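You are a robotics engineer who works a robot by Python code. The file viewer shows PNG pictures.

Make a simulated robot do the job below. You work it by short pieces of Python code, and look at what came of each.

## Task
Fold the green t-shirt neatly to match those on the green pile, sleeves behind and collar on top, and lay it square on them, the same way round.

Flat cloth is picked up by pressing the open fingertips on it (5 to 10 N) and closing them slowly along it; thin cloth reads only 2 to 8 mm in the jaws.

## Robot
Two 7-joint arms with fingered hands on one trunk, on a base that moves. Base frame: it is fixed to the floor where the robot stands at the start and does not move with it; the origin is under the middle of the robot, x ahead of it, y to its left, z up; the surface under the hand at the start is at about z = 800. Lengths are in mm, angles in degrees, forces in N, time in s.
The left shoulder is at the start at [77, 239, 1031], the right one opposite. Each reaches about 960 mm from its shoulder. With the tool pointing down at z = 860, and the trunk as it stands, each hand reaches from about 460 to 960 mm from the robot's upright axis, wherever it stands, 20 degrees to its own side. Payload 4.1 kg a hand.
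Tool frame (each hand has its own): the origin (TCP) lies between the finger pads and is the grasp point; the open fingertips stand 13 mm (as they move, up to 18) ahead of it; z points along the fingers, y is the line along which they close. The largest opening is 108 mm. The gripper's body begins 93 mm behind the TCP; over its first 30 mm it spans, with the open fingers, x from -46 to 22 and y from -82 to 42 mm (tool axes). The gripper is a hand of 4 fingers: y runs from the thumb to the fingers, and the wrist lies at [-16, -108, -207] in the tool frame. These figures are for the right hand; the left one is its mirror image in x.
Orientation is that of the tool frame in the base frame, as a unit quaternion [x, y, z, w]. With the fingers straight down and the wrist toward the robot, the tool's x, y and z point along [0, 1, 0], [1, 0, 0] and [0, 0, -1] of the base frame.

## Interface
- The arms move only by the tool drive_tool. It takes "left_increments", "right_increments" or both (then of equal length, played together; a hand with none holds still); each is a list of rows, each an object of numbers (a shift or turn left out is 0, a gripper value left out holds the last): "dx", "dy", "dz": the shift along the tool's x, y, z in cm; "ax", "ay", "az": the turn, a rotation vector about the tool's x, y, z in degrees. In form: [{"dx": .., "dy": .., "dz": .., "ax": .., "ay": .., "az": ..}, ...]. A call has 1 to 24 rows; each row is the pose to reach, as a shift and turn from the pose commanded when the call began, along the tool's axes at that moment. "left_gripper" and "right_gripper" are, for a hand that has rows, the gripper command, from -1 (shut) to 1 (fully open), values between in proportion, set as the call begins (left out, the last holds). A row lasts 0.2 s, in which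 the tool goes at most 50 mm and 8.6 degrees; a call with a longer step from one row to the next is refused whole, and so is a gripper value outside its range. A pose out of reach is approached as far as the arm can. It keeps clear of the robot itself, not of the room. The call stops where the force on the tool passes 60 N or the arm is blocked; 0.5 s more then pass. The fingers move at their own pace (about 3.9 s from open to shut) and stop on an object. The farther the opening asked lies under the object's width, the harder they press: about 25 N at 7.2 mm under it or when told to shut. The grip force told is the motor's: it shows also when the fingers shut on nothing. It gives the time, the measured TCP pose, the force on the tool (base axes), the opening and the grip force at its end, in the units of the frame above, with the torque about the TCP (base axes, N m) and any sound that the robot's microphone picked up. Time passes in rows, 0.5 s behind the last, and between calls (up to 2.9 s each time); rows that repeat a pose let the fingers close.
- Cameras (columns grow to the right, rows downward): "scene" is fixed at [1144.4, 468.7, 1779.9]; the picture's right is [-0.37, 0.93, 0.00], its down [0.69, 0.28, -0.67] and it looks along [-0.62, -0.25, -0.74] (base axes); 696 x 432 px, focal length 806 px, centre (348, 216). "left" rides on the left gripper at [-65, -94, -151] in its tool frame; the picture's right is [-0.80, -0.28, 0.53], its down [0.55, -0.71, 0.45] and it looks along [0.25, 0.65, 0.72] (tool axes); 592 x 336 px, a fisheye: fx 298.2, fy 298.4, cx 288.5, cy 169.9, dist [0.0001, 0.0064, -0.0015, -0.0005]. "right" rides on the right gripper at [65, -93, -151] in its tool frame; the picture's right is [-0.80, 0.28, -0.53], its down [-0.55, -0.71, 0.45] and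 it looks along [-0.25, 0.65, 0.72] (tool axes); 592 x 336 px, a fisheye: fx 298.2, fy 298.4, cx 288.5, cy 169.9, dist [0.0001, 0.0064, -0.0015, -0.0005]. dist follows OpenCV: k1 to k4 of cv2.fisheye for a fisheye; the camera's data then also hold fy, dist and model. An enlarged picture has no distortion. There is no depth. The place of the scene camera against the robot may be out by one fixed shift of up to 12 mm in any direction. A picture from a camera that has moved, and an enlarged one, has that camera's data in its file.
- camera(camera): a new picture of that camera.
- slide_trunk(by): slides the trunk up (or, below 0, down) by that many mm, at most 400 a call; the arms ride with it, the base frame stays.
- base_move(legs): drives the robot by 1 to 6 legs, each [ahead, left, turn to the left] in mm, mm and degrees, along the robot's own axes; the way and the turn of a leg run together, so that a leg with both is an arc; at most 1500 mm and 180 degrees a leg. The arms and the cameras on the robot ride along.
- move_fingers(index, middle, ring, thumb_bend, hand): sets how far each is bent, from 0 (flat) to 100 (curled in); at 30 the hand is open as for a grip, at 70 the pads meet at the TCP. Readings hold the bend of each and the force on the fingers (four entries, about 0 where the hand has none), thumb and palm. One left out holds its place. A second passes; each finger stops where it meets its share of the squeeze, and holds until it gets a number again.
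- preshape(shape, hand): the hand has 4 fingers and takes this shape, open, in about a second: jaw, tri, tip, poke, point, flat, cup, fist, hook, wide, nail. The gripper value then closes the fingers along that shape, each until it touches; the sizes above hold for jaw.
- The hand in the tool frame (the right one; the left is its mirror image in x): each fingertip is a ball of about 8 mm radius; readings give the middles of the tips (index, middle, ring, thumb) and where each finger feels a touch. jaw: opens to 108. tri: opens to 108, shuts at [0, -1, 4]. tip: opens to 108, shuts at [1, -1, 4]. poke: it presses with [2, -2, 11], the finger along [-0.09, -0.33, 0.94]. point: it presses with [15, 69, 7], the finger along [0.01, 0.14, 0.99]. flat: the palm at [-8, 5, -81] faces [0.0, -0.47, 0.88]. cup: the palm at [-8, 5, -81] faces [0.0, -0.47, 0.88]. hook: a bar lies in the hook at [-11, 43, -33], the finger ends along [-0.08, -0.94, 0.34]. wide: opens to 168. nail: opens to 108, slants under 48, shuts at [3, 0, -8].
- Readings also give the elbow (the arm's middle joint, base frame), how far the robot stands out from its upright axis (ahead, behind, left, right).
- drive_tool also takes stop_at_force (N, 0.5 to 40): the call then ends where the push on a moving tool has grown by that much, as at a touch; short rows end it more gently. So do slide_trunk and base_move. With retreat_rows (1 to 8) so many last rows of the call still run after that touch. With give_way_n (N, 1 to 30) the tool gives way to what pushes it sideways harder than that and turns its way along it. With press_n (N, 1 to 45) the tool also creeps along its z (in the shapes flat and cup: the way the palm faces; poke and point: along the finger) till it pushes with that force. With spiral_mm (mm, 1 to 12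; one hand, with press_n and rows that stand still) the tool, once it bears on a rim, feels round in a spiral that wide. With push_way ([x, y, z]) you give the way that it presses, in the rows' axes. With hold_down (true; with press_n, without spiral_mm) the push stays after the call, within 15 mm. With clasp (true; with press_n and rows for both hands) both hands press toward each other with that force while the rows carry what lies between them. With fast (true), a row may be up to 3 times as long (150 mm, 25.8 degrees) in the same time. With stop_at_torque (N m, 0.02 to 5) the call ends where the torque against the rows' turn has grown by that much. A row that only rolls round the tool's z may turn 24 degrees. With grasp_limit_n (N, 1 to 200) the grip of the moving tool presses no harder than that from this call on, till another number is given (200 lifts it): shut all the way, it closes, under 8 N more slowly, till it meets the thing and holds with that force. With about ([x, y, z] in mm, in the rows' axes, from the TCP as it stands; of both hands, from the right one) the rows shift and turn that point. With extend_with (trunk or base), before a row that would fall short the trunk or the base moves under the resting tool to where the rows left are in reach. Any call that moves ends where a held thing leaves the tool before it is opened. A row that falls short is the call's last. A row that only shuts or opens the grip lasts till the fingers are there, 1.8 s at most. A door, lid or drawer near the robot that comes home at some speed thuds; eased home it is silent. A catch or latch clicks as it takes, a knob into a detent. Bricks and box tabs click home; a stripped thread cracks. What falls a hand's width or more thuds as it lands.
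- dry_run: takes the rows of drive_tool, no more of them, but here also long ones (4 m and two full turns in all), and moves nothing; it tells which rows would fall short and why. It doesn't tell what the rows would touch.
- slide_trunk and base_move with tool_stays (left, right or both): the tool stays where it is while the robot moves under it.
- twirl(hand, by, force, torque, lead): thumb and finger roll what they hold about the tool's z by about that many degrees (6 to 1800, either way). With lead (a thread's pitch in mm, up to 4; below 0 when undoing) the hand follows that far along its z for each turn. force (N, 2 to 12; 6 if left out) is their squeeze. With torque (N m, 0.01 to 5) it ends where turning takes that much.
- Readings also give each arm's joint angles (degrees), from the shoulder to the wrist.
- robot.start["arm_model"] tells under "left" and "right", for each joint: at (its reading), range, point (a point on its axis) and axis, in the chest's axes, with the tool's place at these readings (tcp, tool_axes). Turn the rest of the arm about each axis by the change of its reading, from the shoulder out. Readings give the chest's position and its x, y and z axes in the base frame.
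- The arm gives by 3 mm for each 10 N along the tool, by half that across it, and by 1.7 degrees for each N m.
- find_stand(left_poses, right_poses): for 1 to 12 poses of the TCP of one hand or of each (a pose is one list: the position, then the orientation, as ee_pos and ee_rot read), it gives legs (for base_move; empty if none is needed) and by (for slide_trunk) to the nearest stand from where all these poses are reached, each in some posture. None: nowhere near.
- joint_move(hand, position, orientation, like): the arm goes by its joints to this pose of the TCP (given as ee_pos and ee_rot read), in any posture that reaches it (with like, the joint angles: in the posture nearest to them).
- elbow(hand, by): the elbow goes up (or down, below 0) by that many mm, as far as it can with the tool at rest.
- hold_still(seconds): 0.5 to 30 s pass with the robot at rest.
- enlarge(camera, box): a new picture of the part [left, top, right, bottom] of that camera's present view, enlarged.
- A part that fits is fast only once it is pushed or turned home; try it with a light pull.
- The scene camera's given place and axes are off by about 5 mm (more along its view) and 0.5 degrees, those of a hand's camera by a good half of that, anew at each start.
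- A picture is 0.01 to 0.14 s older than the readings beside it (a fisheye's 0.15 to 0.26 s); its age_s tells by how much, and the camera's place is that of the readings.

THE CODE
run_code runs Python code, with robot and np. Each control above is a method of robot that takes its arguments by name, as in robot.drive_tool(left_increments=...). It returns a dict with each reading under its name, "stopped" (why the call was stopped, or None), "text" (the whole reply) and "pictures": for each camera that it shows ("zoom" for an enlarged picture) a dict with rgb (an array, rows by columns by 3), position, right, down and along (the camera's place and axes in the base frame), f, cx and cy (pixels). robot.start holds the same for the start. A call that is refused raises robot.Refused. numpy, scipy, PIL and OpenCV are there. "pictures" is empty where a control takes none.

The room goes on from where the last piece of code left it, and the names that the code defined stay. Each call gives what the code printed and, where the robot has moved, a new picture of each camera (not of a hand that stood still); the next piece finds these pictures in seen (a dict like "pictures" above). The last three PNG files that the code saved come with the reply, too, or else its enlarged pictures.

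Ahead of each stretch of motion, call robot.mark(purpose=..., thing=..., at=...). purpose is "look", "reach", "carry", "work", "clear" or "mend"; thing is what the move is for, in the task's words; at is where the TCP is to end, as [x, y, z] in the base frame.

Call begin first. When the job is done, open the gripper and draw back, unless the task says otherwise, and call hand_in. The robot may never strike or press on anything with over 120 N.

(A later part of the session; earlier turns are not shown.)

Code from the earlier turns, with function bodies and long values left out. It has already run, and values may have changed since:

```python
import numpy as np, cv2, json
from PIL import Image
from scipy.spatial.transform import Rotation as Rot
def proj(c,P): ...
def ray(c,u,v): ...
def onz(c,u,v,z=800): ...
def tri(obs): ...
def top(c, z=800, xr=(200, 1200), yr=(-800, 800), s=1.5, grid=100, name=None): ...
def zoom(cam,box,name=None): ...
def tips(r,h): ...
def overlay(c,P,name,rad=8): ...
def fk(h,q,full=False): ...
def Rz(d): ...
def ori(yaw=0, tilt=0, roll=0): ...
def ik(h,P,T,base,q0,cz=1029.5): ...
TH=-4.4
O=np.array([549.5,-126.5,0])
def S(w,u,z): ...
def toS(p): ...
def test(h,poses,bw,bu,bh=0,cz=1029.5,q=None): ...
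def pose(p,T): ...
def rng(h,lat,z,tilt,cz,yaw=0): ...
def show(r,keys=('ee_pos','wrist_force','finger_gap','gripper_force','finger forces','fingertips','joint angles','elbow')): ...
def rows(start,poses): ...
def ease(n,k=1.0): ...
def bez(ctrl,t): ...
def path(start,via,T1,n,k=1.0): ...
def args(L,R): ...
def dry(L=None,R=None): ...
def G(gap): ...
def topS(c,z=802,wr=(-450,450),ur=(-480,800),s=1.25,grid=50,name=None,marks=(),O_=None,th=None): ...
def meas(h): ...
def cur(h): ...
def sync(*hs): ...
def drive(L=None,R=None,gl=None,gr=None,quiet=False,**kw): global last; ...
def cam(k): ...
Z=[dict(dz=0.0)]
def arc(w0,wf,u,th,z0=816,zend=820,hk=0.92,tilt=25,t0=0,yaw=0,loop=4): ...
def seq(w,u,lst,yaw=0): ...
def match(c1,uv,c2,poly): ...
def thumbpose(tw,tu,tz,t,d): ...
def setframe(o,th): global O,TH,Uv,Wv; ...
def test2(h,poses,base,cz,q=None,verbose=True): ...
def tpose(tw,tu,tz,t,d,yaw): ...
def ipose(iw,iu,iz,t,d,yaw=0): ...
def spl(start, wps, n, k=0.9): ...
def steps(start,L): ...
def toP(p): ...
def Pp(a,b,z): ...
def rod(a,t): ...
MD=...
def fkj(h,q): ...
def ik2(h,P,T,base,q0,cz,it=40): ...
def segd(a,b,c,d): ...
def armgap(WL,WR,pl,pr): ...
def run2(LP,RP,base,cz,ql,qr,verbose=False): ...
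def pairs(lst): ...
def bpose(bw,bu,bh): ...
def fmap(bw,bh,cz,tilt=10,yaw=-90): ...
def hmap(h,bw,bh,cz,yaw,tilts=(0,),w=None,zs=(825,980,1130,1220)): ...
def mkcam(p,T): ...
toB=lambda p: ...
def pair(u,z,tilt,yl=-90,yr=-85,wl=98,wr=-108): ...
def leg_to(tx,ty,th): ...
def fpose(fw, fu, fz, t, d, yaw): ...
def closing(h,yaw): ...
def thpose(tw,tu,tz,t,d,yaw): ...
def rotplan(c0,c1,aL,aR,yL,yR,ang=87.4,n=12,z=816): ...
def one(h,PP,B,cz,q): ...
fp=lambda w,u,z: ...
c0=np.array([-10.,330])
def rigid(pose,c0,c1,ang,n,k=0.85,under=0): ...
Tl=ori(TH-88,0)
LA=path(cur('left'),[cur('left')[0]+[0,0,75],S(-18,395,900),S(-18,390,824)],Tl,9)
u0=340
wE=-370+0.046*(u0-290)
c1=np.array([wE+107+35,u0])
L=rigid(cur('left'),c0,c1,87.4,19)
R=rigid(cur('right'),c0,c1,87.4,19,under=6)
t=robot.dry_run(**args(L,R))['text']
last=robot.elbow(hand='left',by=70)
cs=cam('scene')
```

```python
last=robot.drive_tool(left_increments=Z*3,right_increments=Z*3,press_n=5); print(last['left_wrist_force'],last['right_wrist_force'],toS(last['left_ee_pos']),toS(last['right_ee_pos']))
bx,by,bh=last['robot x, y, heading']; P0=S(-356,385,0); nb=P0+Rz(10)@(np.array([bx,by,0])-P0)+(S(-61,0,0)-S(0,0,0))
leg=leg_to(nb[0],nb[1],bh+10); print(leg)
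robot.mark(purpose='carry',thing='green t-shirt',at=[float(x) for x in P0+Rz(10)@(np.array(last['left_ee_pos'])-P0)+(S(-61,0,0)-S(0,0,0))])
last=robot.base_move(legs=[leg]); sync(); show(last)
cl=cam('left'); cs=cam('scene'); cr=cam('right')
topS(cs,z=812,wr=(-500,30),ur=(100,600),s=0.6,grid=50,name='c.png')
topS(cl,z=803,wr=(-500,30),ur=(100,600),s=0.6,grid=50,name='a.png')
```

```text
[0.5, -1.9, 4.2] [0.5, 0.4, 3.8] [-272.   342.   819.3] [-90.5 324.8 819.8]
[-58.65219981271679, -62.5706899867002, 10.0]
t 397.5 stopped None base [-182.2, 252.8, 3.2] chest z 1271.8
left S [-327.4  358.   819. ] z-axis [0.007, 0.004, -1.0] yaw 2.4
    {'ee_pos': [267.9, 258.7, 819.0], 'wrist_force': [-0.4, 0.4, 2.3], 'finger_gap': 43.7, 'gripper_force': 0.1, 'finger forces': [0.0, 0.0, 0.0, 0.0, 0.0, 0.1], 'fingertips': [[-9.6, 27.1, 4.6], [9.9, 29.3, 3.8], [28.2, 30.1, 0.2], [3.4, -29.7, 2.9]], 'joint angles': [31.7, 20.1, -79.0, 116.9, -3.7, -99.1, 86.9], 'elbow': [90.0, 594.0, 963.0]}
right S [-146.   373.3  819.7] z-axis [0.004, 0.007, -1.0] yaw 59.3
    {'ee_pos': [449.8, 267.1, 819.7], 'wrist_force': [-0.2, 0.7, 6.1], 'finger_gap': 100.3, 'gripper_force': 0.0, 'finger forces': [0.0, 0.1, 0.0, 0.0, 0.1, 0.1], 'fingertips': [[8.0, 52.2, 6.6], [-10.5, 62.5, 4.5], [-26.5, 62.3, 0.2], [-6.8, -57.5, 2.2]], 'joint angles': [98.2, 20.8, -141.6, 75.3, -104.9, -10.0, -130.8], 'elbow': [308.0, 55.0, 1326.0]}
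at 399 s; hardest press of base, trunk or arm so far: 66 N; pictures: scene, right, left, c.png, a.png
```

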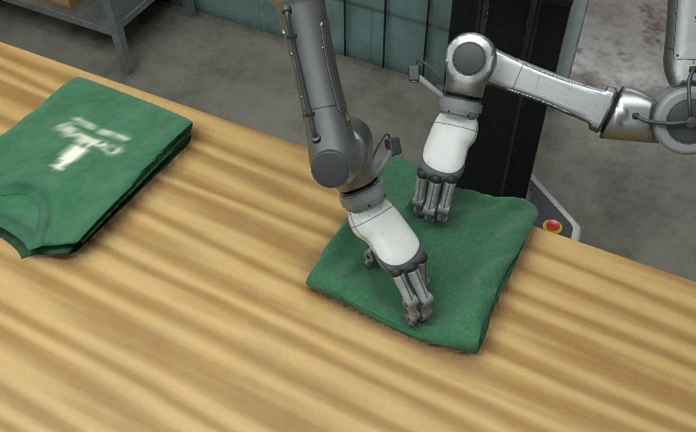

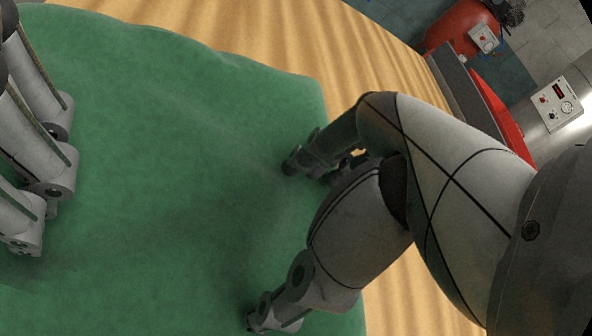

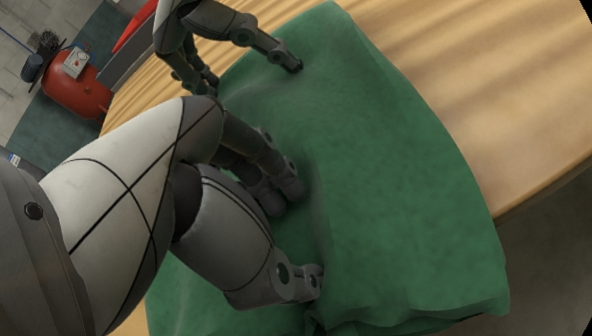

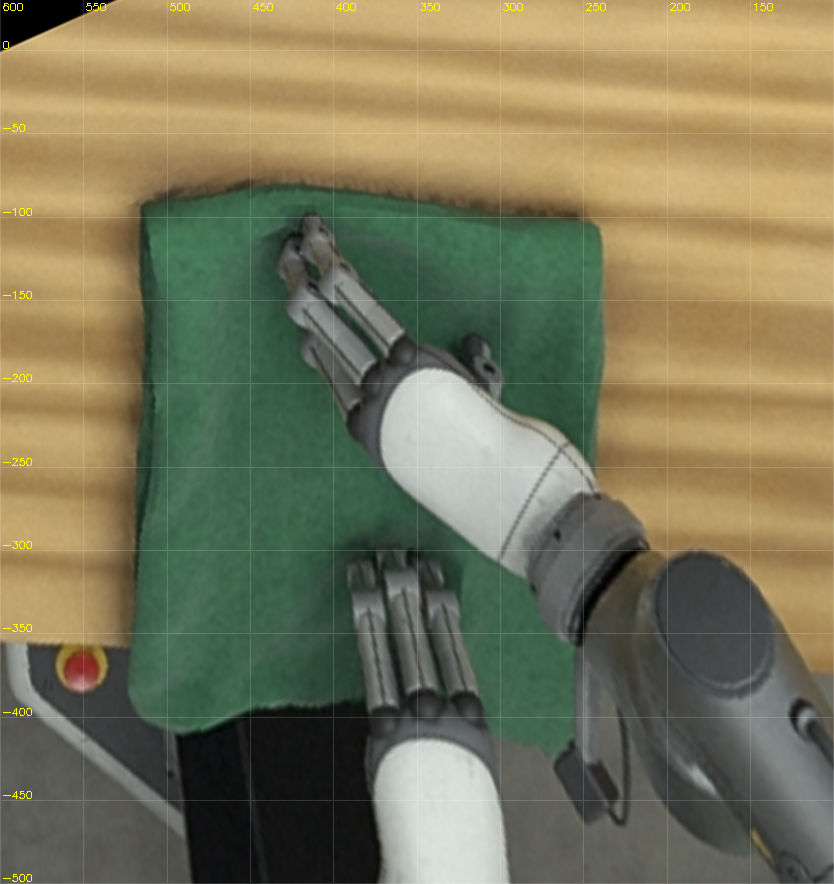

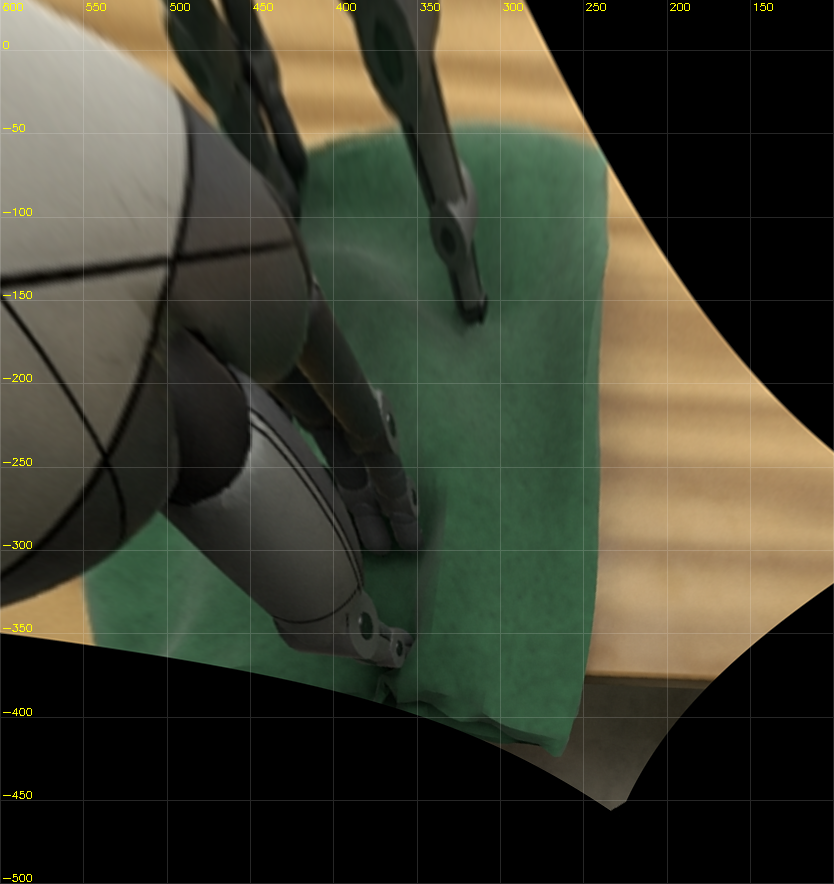

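```python
pl,Tl=cur('left'); pr,Tr=cur('right')
L=path(cur('left'),[pl+[0,0,70],S(-300,490,940)],ori(TH+3,10),9)
R=path(cur('right'),[pr+[0,0,70],S(-190,300,960)],ori(TH+25,10),9)
t=robot.dry_run(**args(L,R))['text']; print(t.split('\n')[0])
B2=bpose(-985,385,-2.6)
qA_r=np.array([20,10,30,100,0,-50,-20.])
for w,z,tt in [(-440,950,25),(-470,800,55),(-378,815,50),(-300,950,35),(-230,1080,15)]:
    qA_r,e,W,m=ik2('right',S(w,285,z),ori(TH-2.6,tt),B2,qA_r,1271); print(np.round(qA_r),round(e),round(m),np.round(toS(W[3])))
if t.startswith('every'):
    robot.mark(purpose='reach',thing='shoulders and hem of the green t-shirt',at=[float(x) for x in S(-378,488,815)])
    drive(L=L,R=R,gl=G(80),gr=G(80),quiet=True)
    leg=leg_to(*B2); print(leg)
    last=robot.base_move(legs=[leg]); sync(); show(last)
    cs=cam('scene'); topS(cs,z=812,wr=(-500,30),ur=(100,600),s=0.6,grid=50,name='c.png')
```

```text
every row is in reach
[ -4. -22. -25. 122. -35. -63.   8.] 0 1 [-912.  297.  919.]
[-25. -22. -15.  96. -12.  14. -15.] 23 1 [-1023.   304.   935.]
[ -9. -22.  -5.  93. -10.   1. -20.] 69 1 [-938.  290.  916.]
[ 13. -22. -10.  99. -34. -44.  13.] 0 1 [-818.  290.  932.]
[ 48. -16.   2.  89. -23. -83.  11.] 0 7 [-644.  278. 1034.]
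[-206.8896544037921, 55.41463874997091, -8.0]
t 404.0 stopped None base [-382.9, 310.0, -4.7] chest z 1271.4
left S [-489.5  472.6  939.9] z-axis [0.172, -0.021, -0.985] yaw -7.3
    {'ee_pos': [110.4, 379.5, 939.9], 'wrist_force': [0.2, -0.3, -1.3], 'finger_gap': 80.6, 'gripper_force': 0.0, 'finger forces': [0.0, 0.0, 0.0, 0.1, 0.0, 0.0], 'fingertips': [[-7.8, 48.0, 3.9], [9.6, 48.4, 3.2], [28.0, 47.9, 0.5], [5.7, -46.7, 3.0]], 'joint angles': [32.6, 40.9, -68.5, 138.7, -2.2, -98.4, 80.0], 'elbow': [-62.0, 735.0, 1027.0]}
right S [-408.   269.8  959.5] z-axis [0.172, 0.044, -0.984] yaw 15.0
    {'ee_pos': [184.0, 173.7, 959.5], 'wrist_force': [0.5, 0.3, 0.2], 'finger_gap': 76.8, 'gripper_force': 0.0, 'finger forces': [0.1, 0.1, 0.0, 0.0, 0.0, 0.1], 'fingertips': [[8.5, 47.7, 3.7], [-9.6, 47.7, 3.7], [-26.3, 47.5, -0.3], [-5.1, -47.9, 2.6]], 'joint angles': [77.1, 55.3, -85.7, 119.3, -146.7, 58.4, -98.8], 'elbow': [-19.0, -176.0, 1284.0]}
at 404 s; hardest press of base, trunk or arm so far: 66 N; pictures: scene, right, left, c.png
```

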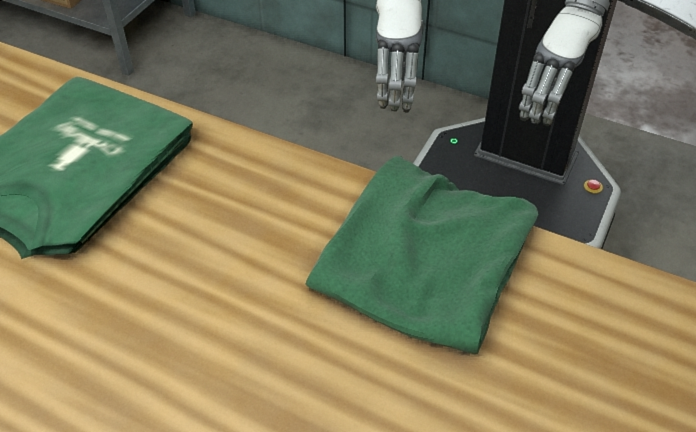

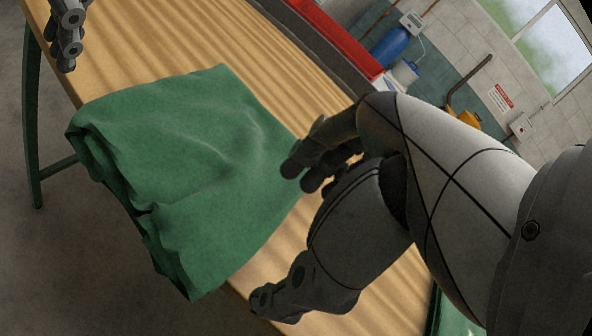

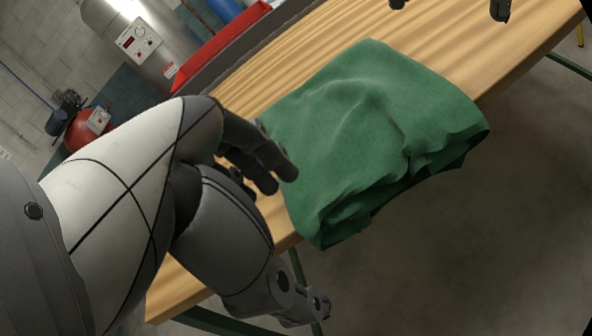

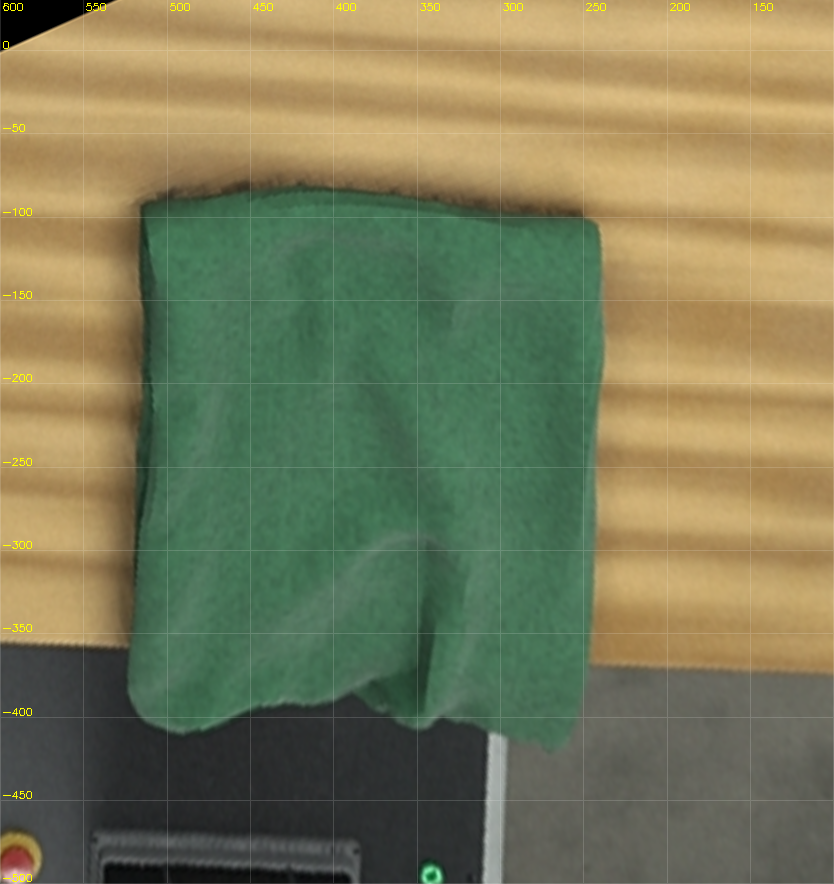

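```python
cl=cam('left'); cr=cam('right')
z1=zoom('right',[40,90,270,320],'a.png'); z2=zoom('left',[280,70,510,300],'b.png')
print(toS(cl['position']),toS(cr['position']))
print(robot.start['left_joint angles'],robot.start['right_joint angles'])
```

```text
[-613.5  418.6 1071.7] [-541.6  297.3 1091.4]
[18.8, 93.2, 22.7, 122.9, 92.6, -92.7, 38.9] [97.8, 52.5, -55.4, 105.6, -103.8, 98.6, -108.7]
at 404 s; hardest press of base, trunk or arm so far: 66 N; pictures: a.png, b.png
```

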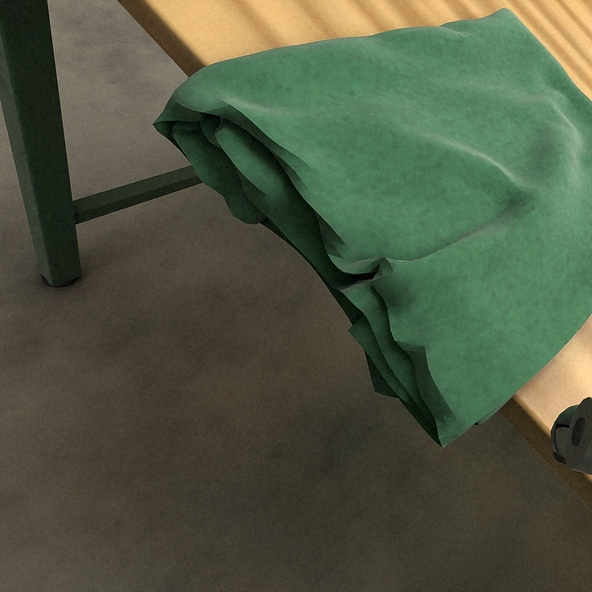

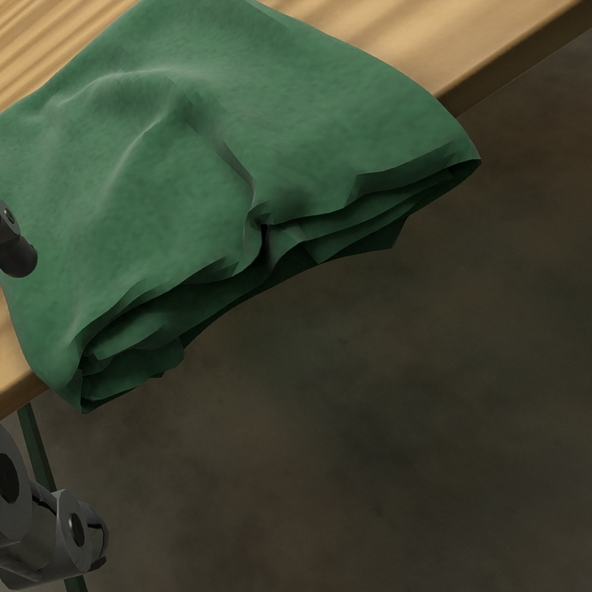

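```python
cs=cam('scene'); z3=zoom('scene',[360,140,560,260],'c.png')
for n,a_,b_ in [('R hem corner',(443,447),(481,160)),('R neck tip',(375,392),(393,248)),('R flap tip',(350,330),(317,263)),('L hem corner',(153,123),(83,412)),('L neck tip?',(255,224),(162,377)),('pleat',(381,260),(265,205))]:
    p,e=tri([(z1,*a_),(z2,*b_)]); print(n,toS(p),e)
for c_,uv in [(z1,(120,0)),(z1,(185,72)),(z1,(513,398)),(z1,(545,432)),(z2,(440,95)),(z2,(570,8)),(z2,(5,390))]:
    print('edge',toS(onz(c_,*uv,799)))
B2=tuple(last['robot x, y, heading'])
rng=np.random.default_rng(0)
def sols(h,P,T,B,cz,n=60):
    out=[]; rg=MD[h]['rg']
    for k in range(n):
        q=rng.uniform(rg[:,0]*0.7,rg[:,1]*0.7); q[3]=rng.uniform(50,120)
        q,e,W,m=ik2(h,P,T,B,q,cz,it=80)
        if e<1: out.append((round(m),np.round(q).tolist(),np.round(toS(W[3])).tolist()))
    return sorted(out,reverse=True)
for tt in (35,50):
    print('tilt',tt)
    for s in sols('right',S(-380,290,812),ori(TH-2.6,tt),B2,1271)[:14]: print(s)
```

```text
R hem corner [-423.7  266.2  800.8] [array([-1.6,  5.3]), array([-6.3, -1.3])]
R neck tip [-415.4  314.3  768.3] [array([-2.1,  5.4]), array([-6.2, -2. ])]
R flap tip [-406.5  350.4  782.7] [array([-1.8,  4.3]), array([-4.7, -1.8])]
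L hem corner [-409.  507.  797.] [array([-3. ,  5.7]), array([-5.3, -3.1])]
L neck tip? [-370.2  464.6  720. ] [array([ 0. , -0.1]), array([0.1, 0. ])]
pleat [-397.3  359.5  838.9] [array([-3.7,  8.3]), array([-8.7, -3.8])]
edge [-368.4  599.2  799. ]
edge [-371.9  537.8  799. ]
edge [-372.3  253.7  799. ]
edge [-373.4  224.9  799. ]
edge [-376.2  241.7  799. ]
edge [-379.4  169.7  799. ]
edge [-365.3  547.4  799. ]
tilt 35
(48, [19.0, 25.0, -63.0, 94.0, -46.0, -62.0, 91.0], [-778.0, 9.0, 938.0])
(46, [27.0, 29.0, -74.0, 95.0, -41.0, -69.0, 99.0], [-736.0, -12.0, 969.0])
(45, [16.0, 22.0, -58.0, 94.0, -48.0, -59.0, 87.0], [-798.0, 24.0, 925.0])
(41, [12.0, 18.0, -52.0, 93.0, -50.0, -54.0, 82.0], [-823.0, 47.0, 911.0])
(40, [11.0, 17.0, -50.0, 93.0, -51.0, -53.0, 80.0], [-829.0, 53.0, 908.0])
(39, [10.0, 16.0, -49.0, 93.0, -51.0, -52.0, 79.0], [-833.0, 58.0, 906.0])
(34, [6.0, 11.0, -42.0, 92.0, -54.0, -46.0, 73.0], [-859.0, 91.0, 895.0])
(32, [5.0, 9.0, -41.0, 92.0, -54.0, -45.0, 71.0], [-864.0, 99.0, 893.0])
(24, [65.0, 30.0, -123.0, 100.0, -16.0, -89.0, 139.0], [-569.0, 23.0, 1132.0])
(23, [-0.0, 0.0, -31.0, 92.0, -56.0, -36.0, 61.0], [-895.0, 157.0, 888.0])
(16, [19.0, 26.0, -47.0, 109.0, 148.0, 63.0, -112.0], [-775.0, -1.0, 944.0])
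(16, [12.0, 20.0, -39.0, 109.0, 148.0, 57.0, -121.0], [-814.0, 27.0, 920.0])
(16, [-3.0, -7.0, -25.0, 92.0, -56.0, -30.0, 51.0], [-910.0, 204.0, 892.0])
(15, [22.0, 28.0, -51.0, 109.0, 149.0, 66.0, -108.0], [-758.0, -10.0, 956.0])
tilt 50
(47, [17.0, 24.0, -63.0, 84.0, -70.0, -60.0, 109.0], [-792.0, 16.0, 931.0])
(46, [17.0, 23.0, -63.0, 84.0, -71.0, -59.0, 109.0], [-794.0, 17.0, 929.0])
(46, [16.0, 23.0, -61.0, 84.0, -72.0, -58.0, 109.0], [-799.0, 20.0, 927.0])
(43, [12.0, 20.0, -55.0, 84.0, -76.0, -53.0, 107.0], [-822.0, 35.0, 915.0])
(43, [11.0, 20.0, -54.0, 84.0, -77.0, -52.0, 107.0], [-826.0, 38.0, 913.0])
(42, [29.0, 29.0, -81.0, 86.0, -59.0, -73.0, 116.0], [-727.0, -7.0, 971.0])
(40, [8.0, 17.0, -49.0, 83.0, -80.0, -48.0, 105.0], [-844.0, 54.0, 905.0])
(40, [8.0, 17.0, -49.0, 83.0, -80.0, -48.0, 105.0], [-844.0, 54.0, 905.0])
(38, [15.0, 25.0, -53.0, 106.0, 123.0, 60.0, -97.0], [-800.0, 8.0, 931.0])
(38, [15.0, 24.0, -52.0, 106.0, 123.0, 59.0, -97.0], [-804.0, 10.0, 929.0])
(38, [7.0, 18.0, -42.0, 106.0, 120.0, 48.0, -104.0], [-849.0, 43.0, 907.0])
(38, [7.0, 15.0, -46.0, 83.0, -82.0, -45.0, 105.0], [-852.0, 62.0, 902.0])
(36, [35.0, 30.0, -90.0, 86.0, -53.0, -79.0, 120.0], [-695.0, -9.0, 994.0])
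(36, [5.0, 13.0, -43.0, 83.0, -85.0, -42.0, 104.0], [-864.0, 75.0, 897.0])
at 404 s; hardest press of base, trunk or arm so far: 66 N; pictures: c.png
```

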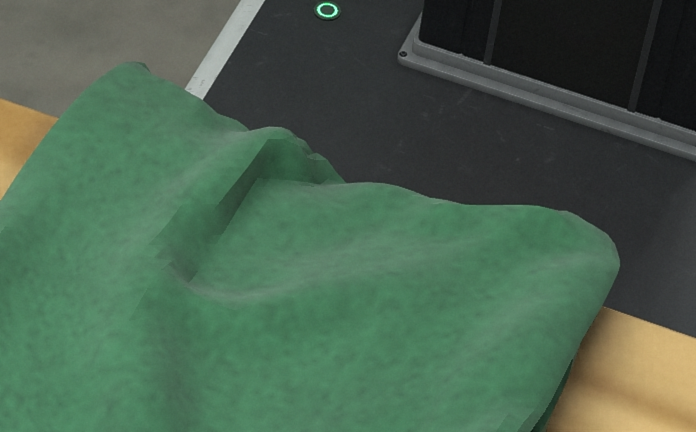

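```python
Pj=S(-470,240,925); Tj=ori(TH-2.6,38)
qj,e,W,m=ik2('right',Pj,Tj,B2,np.array([25,32,-66,108,-42,-66,92.]),1271); print(np.round(qj),e,m)
q0=np.array(last['right_joint angles']); Rb=Rz(B2[2])
for s in np.linspace(0,1,9):
    p,t,pts,axs=fkj('right',q0+(qj-q0)*s); f=lambda x:np.round(toS(Rb@(x+[3,2,0])+[B2[0],B2[1],1271]))
    print(round(s,2),f(p),'wrist',f(pts[5]),'elbow',f(pts[3]),'cam',f(p+t@[65,-93,-151]))
```

```text
[ 17.  39. -68. 124. -45. -78.  84.] 0.003315280106244298 19.762490517981433
0.0 [-410.  268.  963.] wrist [-543.  211. 1147.] elbow [-596.  -89. 1284.] cam [-543.  296. 1094.]
0.12 [-508.  363.  948.] wrist [-572.  220. 1122.] elbow [-602.  -91. 1239.] cam [-568.  320. 1122.]
0.25 [-575.  433.  994.] wrist [-598.  228. 1103.] elbow [-613.  -92. 1193.] cam [-561.  313. 1139.]
0.38 [-589.  465. 1063.] wrist [-620.  234. 1090.] elbow [-631.  -93. 1148.] cam [-544.  290. 1120.]
0.5 [-558.  455. 1114.] wrist [-638.  238. 1079.] elbow [-655.  -92. 1106.] cam [-545.  272. 1070.]
0.62 [-506.  415. 1122.] wrist [-652.  240. 1068.] elbow [-685.  -90. 1067.] cam [-573.  273. 1017.]
0.75 [-463.  359. 1083.] wrist [-663.  240. 1056.] elbow [-721.  -87. 1031.] cam [-611.  291.  987.]
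0.88 [-449.  298. 1011.] wrist [-673.  237. 1041.] elbow [-761.  -81. 1000.] cam [-635.  311.  984.]
1.0 [-470.  240.  925.] wrist [-683.  233. 1022.] elbow [-805.  -74.  974.] cam [-633.  312.  987.]
at 404 s; hardest press of base, trunk or arm so far: 66 N; pictures: none, as the robot has not moved
```

```python
sync()
YE=-2.6
pl,Tl=thpose(-462,490,745,60,61,YE); print(toS(pl))
L=path(cur('left'),[S(-510,490,880),S(-490,490,800),pl],Tl,11)
print(steps(cur('left'),L)); t=robot.dry_run(**args(L,None))['text']; print(t)
if t.startswith('every'):
    robot.mark(purpose='reach',thing='left shoulder and hem of the green t-shirt',at=[float(x) for x in pl])
    drive(L=L,gl=1)
    print(np.round([toS(p) for p in tips(last,'left')]))
```

```text
[-434.1  488.7  799.3]
(np.float64(24.8), np.float64(7.1))
every row is in reach
left fingertips at the last pose, as now bent (base frame): [[193.0, 383.0, 839.0], [195.0, 401.0, 839.0], [193.0, 419.0, 841.0], [146.0, 400.0, 758.0]]
t 406.7 stopped None base [-382.8, 310.0, -4.7] chest z 1271.4
left S [-434.3  488.5  799.6] z-axis [0.864, -0.07, -0.499] yaw -4.6
    {'ee_pos': [166.1, 393.2, 799.6], 'wrist_force': [-2.2, -3.2, -0.3], 'finger_gap': 106.8, 'gripper_force': 0.0, 'finger forces': [0.1, 0.0, 0.0, 0.0, 0.1, 0.0], 'fingertips': [[-8.1, 59.6, 4.2], [9.6, 61.2, 4.0], [28.3, 62.4, 0.1], [7.1, -61.0, 2.0]], 'joint angles': [20.1, 34.2, -80.8, 85.2, -77.4, -78.3, 126.3], 'elbow': [-139.0, 715.0, 962.0]}
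right S [-408.4  269.8  959.7] z-axis [0.172, 0.044, -0.984] yaw 15.0
    {'ee_pos': [183.6, 173.7, 959.7], 'wrist_force': [0.5, 0.7, -0.3], 'finger_gap': 76.8, 'gripper_force': 0.1, 'finger forces': [0.1, 0.1, 0.0, 0.0, 0.0, 0.0], 'fingertips': [[8.5, 47.7, 3.7], [-9.6, 47.7, 3.7], [-26.3, 47.5, -0.3], [-5.1, -47.9, 2.6]], 'joint angles': [77.1, 55.4, -85.7, 119.4, -146.7, 58.4, -98.8], 'elbow': [-19.0, -176.0, 1284.0]}
[[-401.  479.  849.]
 [-400.  497.  851.]
 [-402.  515.  854.]
 [-463.  497.  746.]]
at 407 s; hardest press of base, trunk or arm so far: 66 N; pictures: scene, left
```

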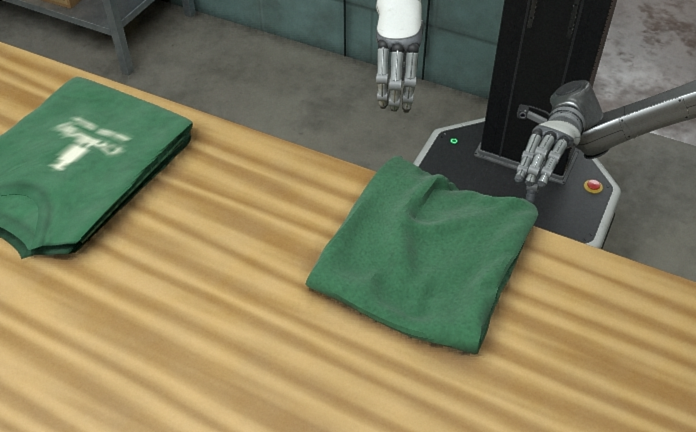

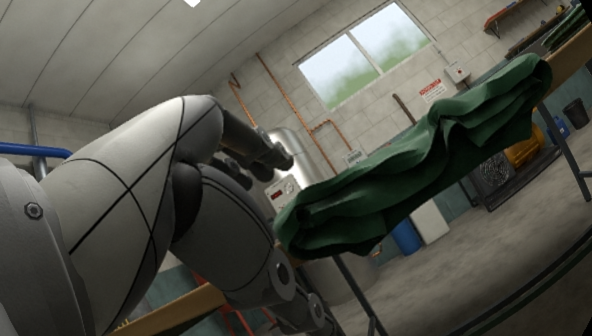

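```python
Pj=S(-480,255,915); Tj=ori(TH+YE,40)
qj,e,W,m=ik2('right',Pj,Tj,B2,np.array([25,36,-72,112,-48,-72,95.]),1271); print(np.round(qj),e,m)
pr,Tr=thpose(-470,288,745,60,61,YE)
robot.mark(purpose='reach',thing='right shoulder and hem of the green t-shirt',at=[float(x) for x in pr])
try:
    last=robot.joint_move(hand='right',position=[float(x) for x in Pj],orientation=[float(x) for x in Rot.from_matrix(Tj).as_quat()],like=[float(x) for x in qj])
    show(last); sync('right')
    R=path(cur('right'),[S(-505,275,850),S(-495,288,800),pr],Tr,9)
    t=robot.dry_run(**args(None,R))['text']; print(t)
    if t.startswith('every'):
        drive(R=R,gr=1); print(np.round([toS(p) for p in tips(last,'right')]))
        z1=zoom('right',[20,30,330,300],'a.png'); z2=zoom('left',[260,30,570,300],'b.png')
except robot.Refused as ex: print('refused',ex)
```

```text
[ 19.  38. -74. 122. -49. -81.  89.] 0.00011094945191512956 21.934339271029458
t 410.4 stopped None base [-382.8, 309.9, -4.7] chest z 1271.6
left S [-434.3  488.2  799.6] z-axis [0.863, -0.073, -0.5] yaw -4.8
    {'ee_pos': [166.1, 392.9, 799.6], 'wrist_force': [-1.0, -2.2, 0.0], 'finger_gap': 106.8, 'gripper_force': 0.1, 'finger forces': [0.0, 0.0, 0.0, 0.0, 0.0, 0.0], 'fingertips': [[-8.1, 59.6, 4.2], [9.6, 61.2, 4.0], [28.3, 62.4, 0.1], [7.1, -61.0, 2.0]], 'joint angles': [20.2, 34.2, -80.8, 85.1, -77.3, -78.0, 126.5], 'elbow': [-139.0, 715.0, 963.0]}
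right S [-480.4  255.6  914.8] z-axis [0.64, -0.051, -0.766] yaw -4.9
    {'ee_pos': [111.1, 162.3, 914.8], 'wrist_force': [1.2, 3.2, 0.4], 'finger_gap': 77.1, 'gripper_force': 0.0, 'finger forces': [0.1, 0.0, 0.0, 0.1, 0.0, 0.0], 'fingertips': [[8.5, 47.7, 3.7], [-9.6, 47.7, 3.7], [-26.3, 47.5, -0.3], [-5.1, -47.9, 2.6]], 'joint angles': [15.6, 36.8, -69.7, 122.0, -50.3, -77.9, 86.6], 'elbow': [-235.0, -141.0, 964.0]}
every row is in reach
right fingertips at the last pose, as now bent (base frame): [[179.0, 198.0, 839.0], [177.0, 179.0, 839.0], [173.0, 162.0, 841.0], [129.0, 187.0, 758.0]]
t 413.1 stopped None base [-382.8, 309.9, -4.7] chest z 1271.1
left S [-434.3  488.4  799.6] z-axis [0.863, -0.073, -0.5] yaw -4.8
    {'ee_pos': [166.1, 393.1, 799.6], 'wrist_force': [-1.2, -3.2, 0.5], 'finger_gap': 106.8, 'gripper_force': 0.1, 'finger forces': [0.1, 0.0, 0.0, 0.1, 0.0, 0.1], 'fingertips': [[-8.1, 59.6, 4.2], [9.6, 61.2, 4.0], [28.3, 62.4, 0.1], [7.1, -61.0, 2.0]], 'joint angles': [20.2, 34.3, -80.8, 85.2, -77.3, -78.0, 126.5], 'elbow': [-139.0, 715.0, 962.0]}
right S [-441.7  285.4  799.6] z-axis [0.864, -0.073, -0.499] yaw -4.7
    {'ee_pos': [150.9, 190.6, 799.6], 'wrist_force': [-0.9, 2.5, -0.3], 'finger_gap': 107.9, 'gripper_force': 0.0, 'finger forces': [0.1, 0.0, 0.0, 0.0, 0.1, 0.0], 'fingertips': [[9.0, 61.0, 4.0], [-10.3, 61.2, 3.8], [-27.9, 62.2, 0.0], [-6.6, -60.3, 2.0]], 'joint angles': [17.1, 27.1, -75.0, 82.2, -81.3, -74.2, 121.8], 'elbow': [-219.0, -83.0, 936.0]}
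[[-407.  293.  850.]
 [-408.  274.  851.]
 [-412.  256.  854.]
 [-470.  280.  746.]]
at 413 s; hardest press of base, trunk or arm so far: 66 N; pictures: scene, right, a.png, b.png
```

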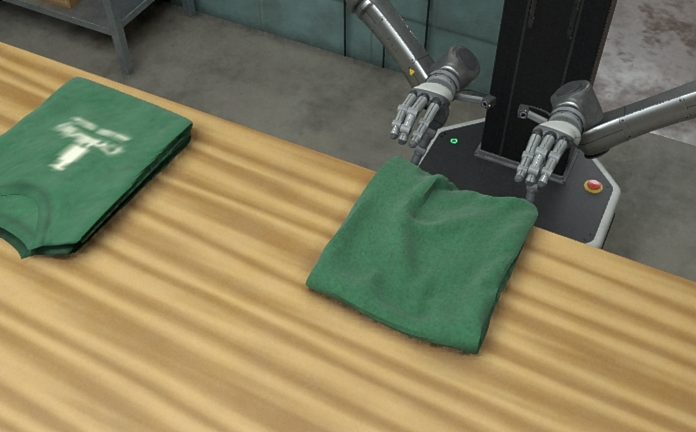

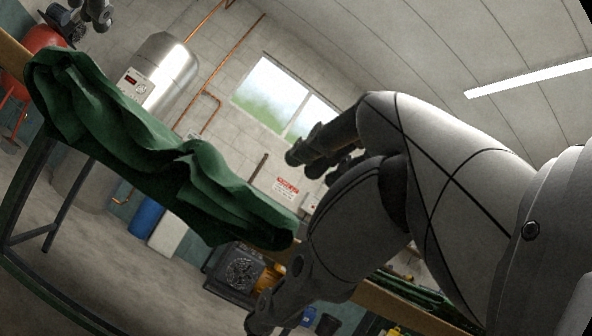

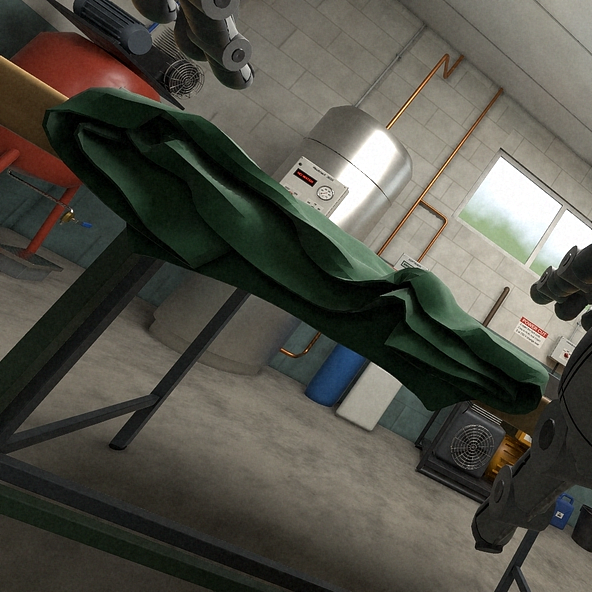

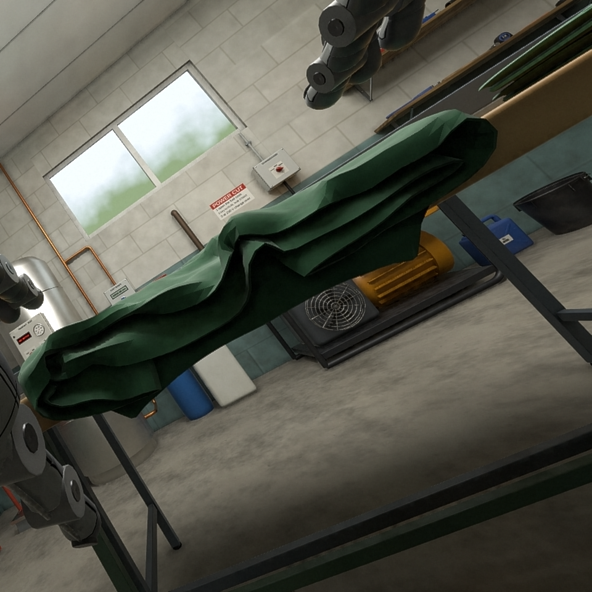

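```python
def frontS(c,w,ur=(200,570),zr=(720,880),s=0.4,grid=20,gain=1.6):
    us=np.arange(ur[1],ur[0],-s); zs=np.arange(zr[1],zr[0],-s); U,Zz=np.meshgrid(us,zs)
    Wv_=Rz(TH)@[1,0,0]; Uv_=Rz(TH)@[0,1,0]
    P=O+(w+0.046*(U-385))[...,None]*Wv_+U[...,None]*Uv_+Zz[...,None]*np.array([0,0,1.])
    uv=proj(c,P).astype(np.float32); im=cv2.remap(np.ascontiguousarray(c['rgb']),uv[...,0],uv[...,1],cv2.INTER_CUBIC)
    im=(255*(im/255.)**(1/gain)).astype(np.uint8); ov=im.copy()
    for z in range(zr[0],zr[1]+1,grid): y=int((zr[1]-z)/s); cv2.line(ov,(0,y),(im.shape[1],y),(255,255,255),1); cv2.putText(im,str(z),(2,y-2),0,0.35,(255,255,0),1)
    for u in range(ur[0],ur[1]+1,grid): x=int((ur[1]-u)/s); cv2.line(ov,(x,0),(x,im.shape[0]),(255,255,255),1); cv2.putText(im,str(u),(x+2,10),0,0.35,(255,255,0),1)
    return cv2.addWeighted(im,0.85,ov,0.15,0)
Image.fromarray(np.vstack([frontS(z2,-410),frontS(z1,-410)])).save('a.png')
print(toS(z2['position']),toS(z1['position']))
for n,a_,b_ in [('R neck tip',(430,411),(417,257)),('L neck tip',(133,253),(133,418)),('R flap tip',(385,343),(303,276)),('L flap tip',(195,268),(163,388))]:
    p,e=tri([(z1,*a_),(z2,*b_)]); print(n,toS(p),e)
```

```text
[-615.1  431.7  793.6] [-617.2  358.3  793.6]
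R neck tip [-417.1  314.8  760.6] [array([-1.8,  2.7]), array([-2.6, -2.7])]
L neck tip [-393.4  464.2  754.6] [array([-3.1,  2.5]), array([-1.3, -2.5])]
R flap tip [-409.   352.   777.4] [array([-2.2,  2.8]), array([-2.2, -2.9])]
L flap tip [-400.3  439.7  762.5] [array([-3.6,  3.3]), array([-1.8, -3.2])]
at 413 s; hardest press of base, trunk or arm so far: 66 N; pictures: a.png
```

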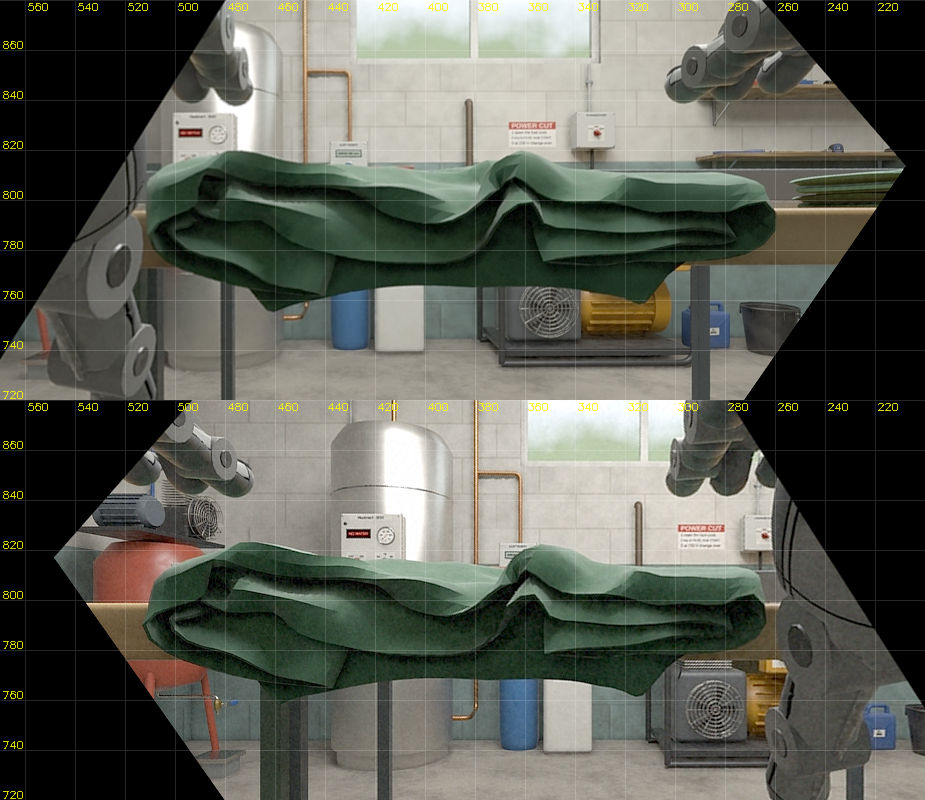

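```python
uL,uR=486,292
def tp(h,w,z,t=75,d=48): return thpose(w,(uL if h=='left' else uR)-0.046*0,z,t,d,YE)
def tpath(h,pts,n,t=75,d=48,k=1.0):
    return path(cur(h),[tp(h,w,z,t,d)[0] for w,z in pts],tp(h,0,0,t,d)[1],n,k)
L=tpath('left',[(-440,742),(-400,742),(-368,744)],8); R=tpath('right',[(-450,742),(-410,742),(-382,746)],8)
t=robot.dry_run(**args(L,R))['text']; print(t)
if t.startswith('every'):
    robot.mark(purpose='reach',thing='shoulders and hem of the green t-shirt',at=[float(x) for x in L[-1][0]])
    drive(L=L,R=R,gl=G(80),gr=G(80))
    for h in ('left','right'): print(np.round([toS(p) for p in tips(last,h)]))
    z1=zoom('right',[0,0,330,330]); z2=zoom('left',[262,0,592,330])
    Image.fromarray(np.vstack([frontS(z2,-395),frontS(z1,-395)])).save('a.png')
```

```text
every row is in reach
left fingertips at the last pose, as now bent (base frame): [[261.0, 378.0, 849.0], [262.0, 395.0, 850.0], [260.0, 414.0, 851.0], [229.0, 395.0, 732.0]]
right fingertips at the last pose, as now bent (base frame): [[241.0, 201.0, 851.0], [240.0, 182.0, 851.0], [235.0, 165.0, 853.0], [206.0, 187.0, 734.0]]
t 415.2 stopped None base [-382.8, 309.9, -4.7] chest z 1271.4
left S [-358.6  485.8  791.4] z-axis [0.962, -0.083, -0.261] yaw -4.9
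    {'ee_pos': [241.7, 387.6, 791.4], 'wrist_force': [-1.8, -4.3, 0.1], 'finger_gap': 79.8, 'gripper_force': 0.0, 'finger forces': [0.0, 0.0, 0.1, 0.0, 0.0, 0.0], 'fingertips': [[-7.9, 48.7, 5.3], [9.6, 47.8, 3.9], [28.9, 49.3, 0.7], [4.4, -48.1, 1.7]], 'joint angles': [26.9, 25.3, -80.8, 58.6, -86.4, -83.4, 144.5], 'elbow': [-97.0, 651.0, 956.0]}
right S [-372.1  290.3  793. ] z-axis [0.962, -0.079, -0.261] yaw -4.7
    {'ee_pos': [220.7, 192.8, 793.0], 'wrist_force': [-0.1, 3.6, -0.4], 'finger_gap': 79.0, 'gripper_force': 0.0, 'finger forces': [0.1, 0.0, 0.0, 0.0, 0.1, 0.0], 'fingertips': [[9.2, 48.3, 4.2], [-9.6, 47.4, 4.4], [-27.1, 47.7, 0.3], [-5.6, -47.2, 2.3]], 'joint angles': [24.8, 18.4, -75.0, 56.2, -91.8, -80.7, 140.3], 'elbow': [-164.0, -26.0, 938.0]}
[[-341.  477.  837.]
 [-342.  495.  837.]
 [-344.  514.  839.]
 [-369.  491.  745.]]
[[-355.  299.  838.]
 [-356.  280.  838.]
 [-361.  263.  839.]
 [-382.  285.  747.]]
at 415 s; hardest press of base, trunk or arm so far: 66 N; pictures: scene, right, left, a.png
```

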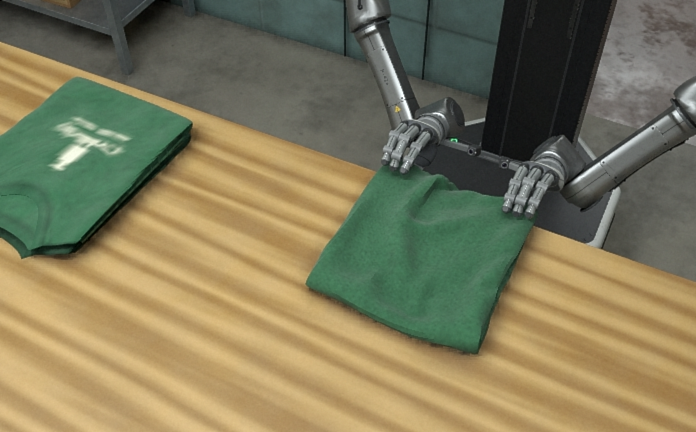

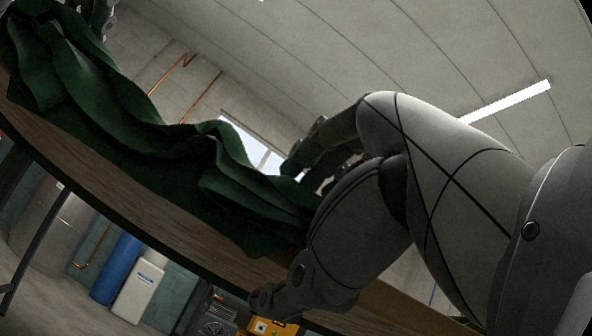

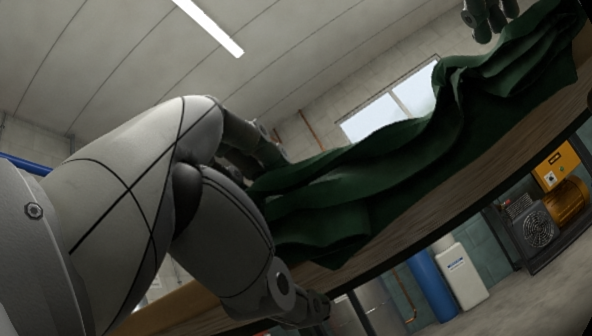

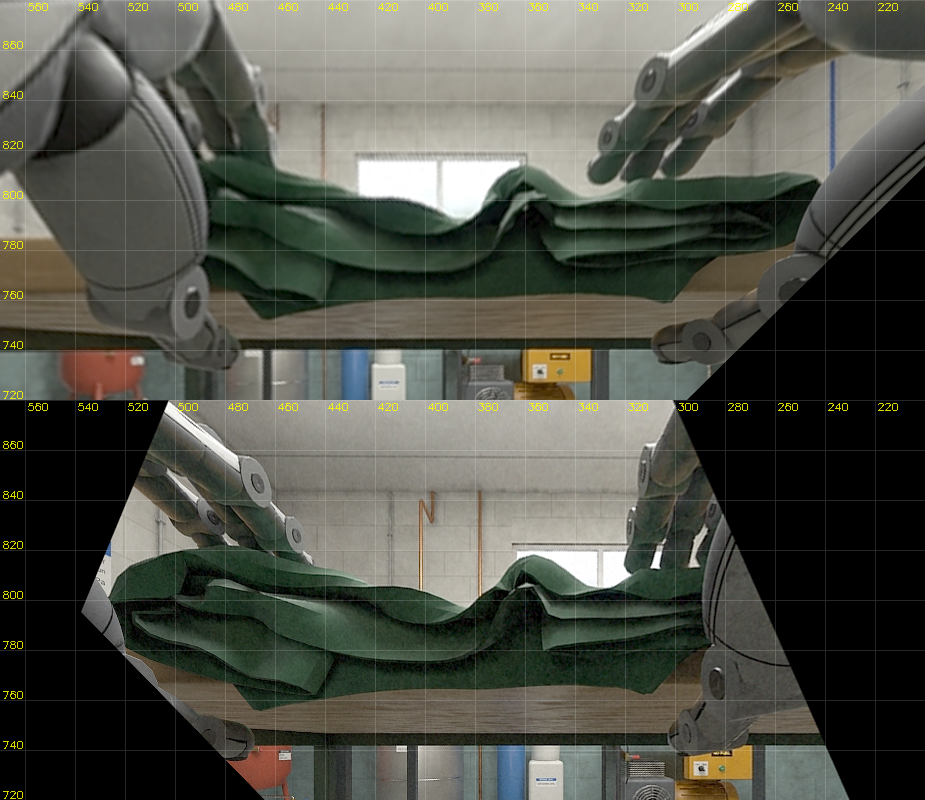

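```python
def tspl(h,pts,n,t=75,d=48):
    wps=[(*toS(tp(h,w,z,t,d)[0]),YE,t) for w,z in pts]
    return spl(cur(h),wps,n)
L=tspl('left',[(-373,756),(-384,770),(-392,786),(-391,802),(-381,813),(-366,815)],12)
R=tspl('right',[(-386,757),(-395,771),(-402,786),(-402,802),(-393,813),(-379,815)],12)
t=robot.dry_run(**args(L,R))['text']; print(t)
if t.startswith('every'):
    drive(L=L,R=R)
    for h in ('left','right'): print(np.round([toS(p) for p in tips(last,h)]))
    z1=zoom('right',[0,0,336,336]); z2=zoom('left',[256,0,592,336])
    Image.fromarray(np.vstack([frontS(z2,-400,zr=(760,920)),frontS(z1,-400,zr=(760,920))])).save('a.png')
    z3=zoom('scene',[360,110,580,250],'b.png')
```

```text
every row is in reach
left fingertips at the last pose, as now bent (base frame): [[260.0, 378.0, 908.0], [261.0, 396.0, 908.0], [259.0, 414.0, 910.0], [234.0, 393.0, 816.0]]
right fingertips at the last pose, as now bent (base frame): [[241.0, 201.0, 907.0], [239.0, 182.0, 907.0], [234.0, 165.0, 909.0], [214.0, 189.0, 816.0]]
t 417.9 stopped None base [-382.8, 309.9, -4.7] chest z 1271.5
left S [-356.4  485.9  862.1] z-axis [0.962, -0.083, -0.261] yaw -4.9
    {'ee_pos': [243.9, 387.6, 862.1], 'wrist_force': [-3.8, -1.2, 2.7], 'finger_gap': 79.8, 'gripper_force': 0.0, 'finger forces': [0.0, 0.1, 0.0, 0.0, 0.0, 0.1], 'fingertips': [[-7.9, 48.7, 5.3], [9.6, 47.8, 3.9], [28.9, 49.3, 0.7], [4.4, -48.1, 1.7]], 'joint angles': [28.4, 32.2, -79.1, 75.5, -83.3, -81.4, 133.8], 'elbow': [-87.0, 691.0, 980.0]}
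right S [-369.2  290.4  862.4] z-axis [0.961, -0.081, -0.263] yaw -4.8
    {'ee_pos': [223.6, 192.8, 862.4], 'wrist_force': [-1.4, 3.3, -1.0], 'finger_gap': 79.0, 'gripper_force': 0.2, 'finger forces': [0.1, 0.0, 0.1, 0.0, 0.0, 0.0], 'fingertips': [[9.2, 48.3, 4.2], [-9.6, 47.4, 4.4], [-27.1, 47.7, 0.3], [-5.6, -47.2, 2.3]], 'joint angles': [25.7, 24.5, -73.4, 72.8, -88.1, -78.1, 129.0], 'elbow': [-160.0, -64.0, 953.0]}
[[-339.  477.  908.]
 [-340.  495.  907.]
 [-341.  514.  910.]
 [-367.  491.  815.]]
[[-352.  299.  908.]
 [-353.  280.  907.]
 [-358.  263.  908.]
 [-380.  285.  816.]]
at 418 s; hardest press of base, trunk or arm so far: 66 N; pictures: scene, right, left, a.png, b.png
```

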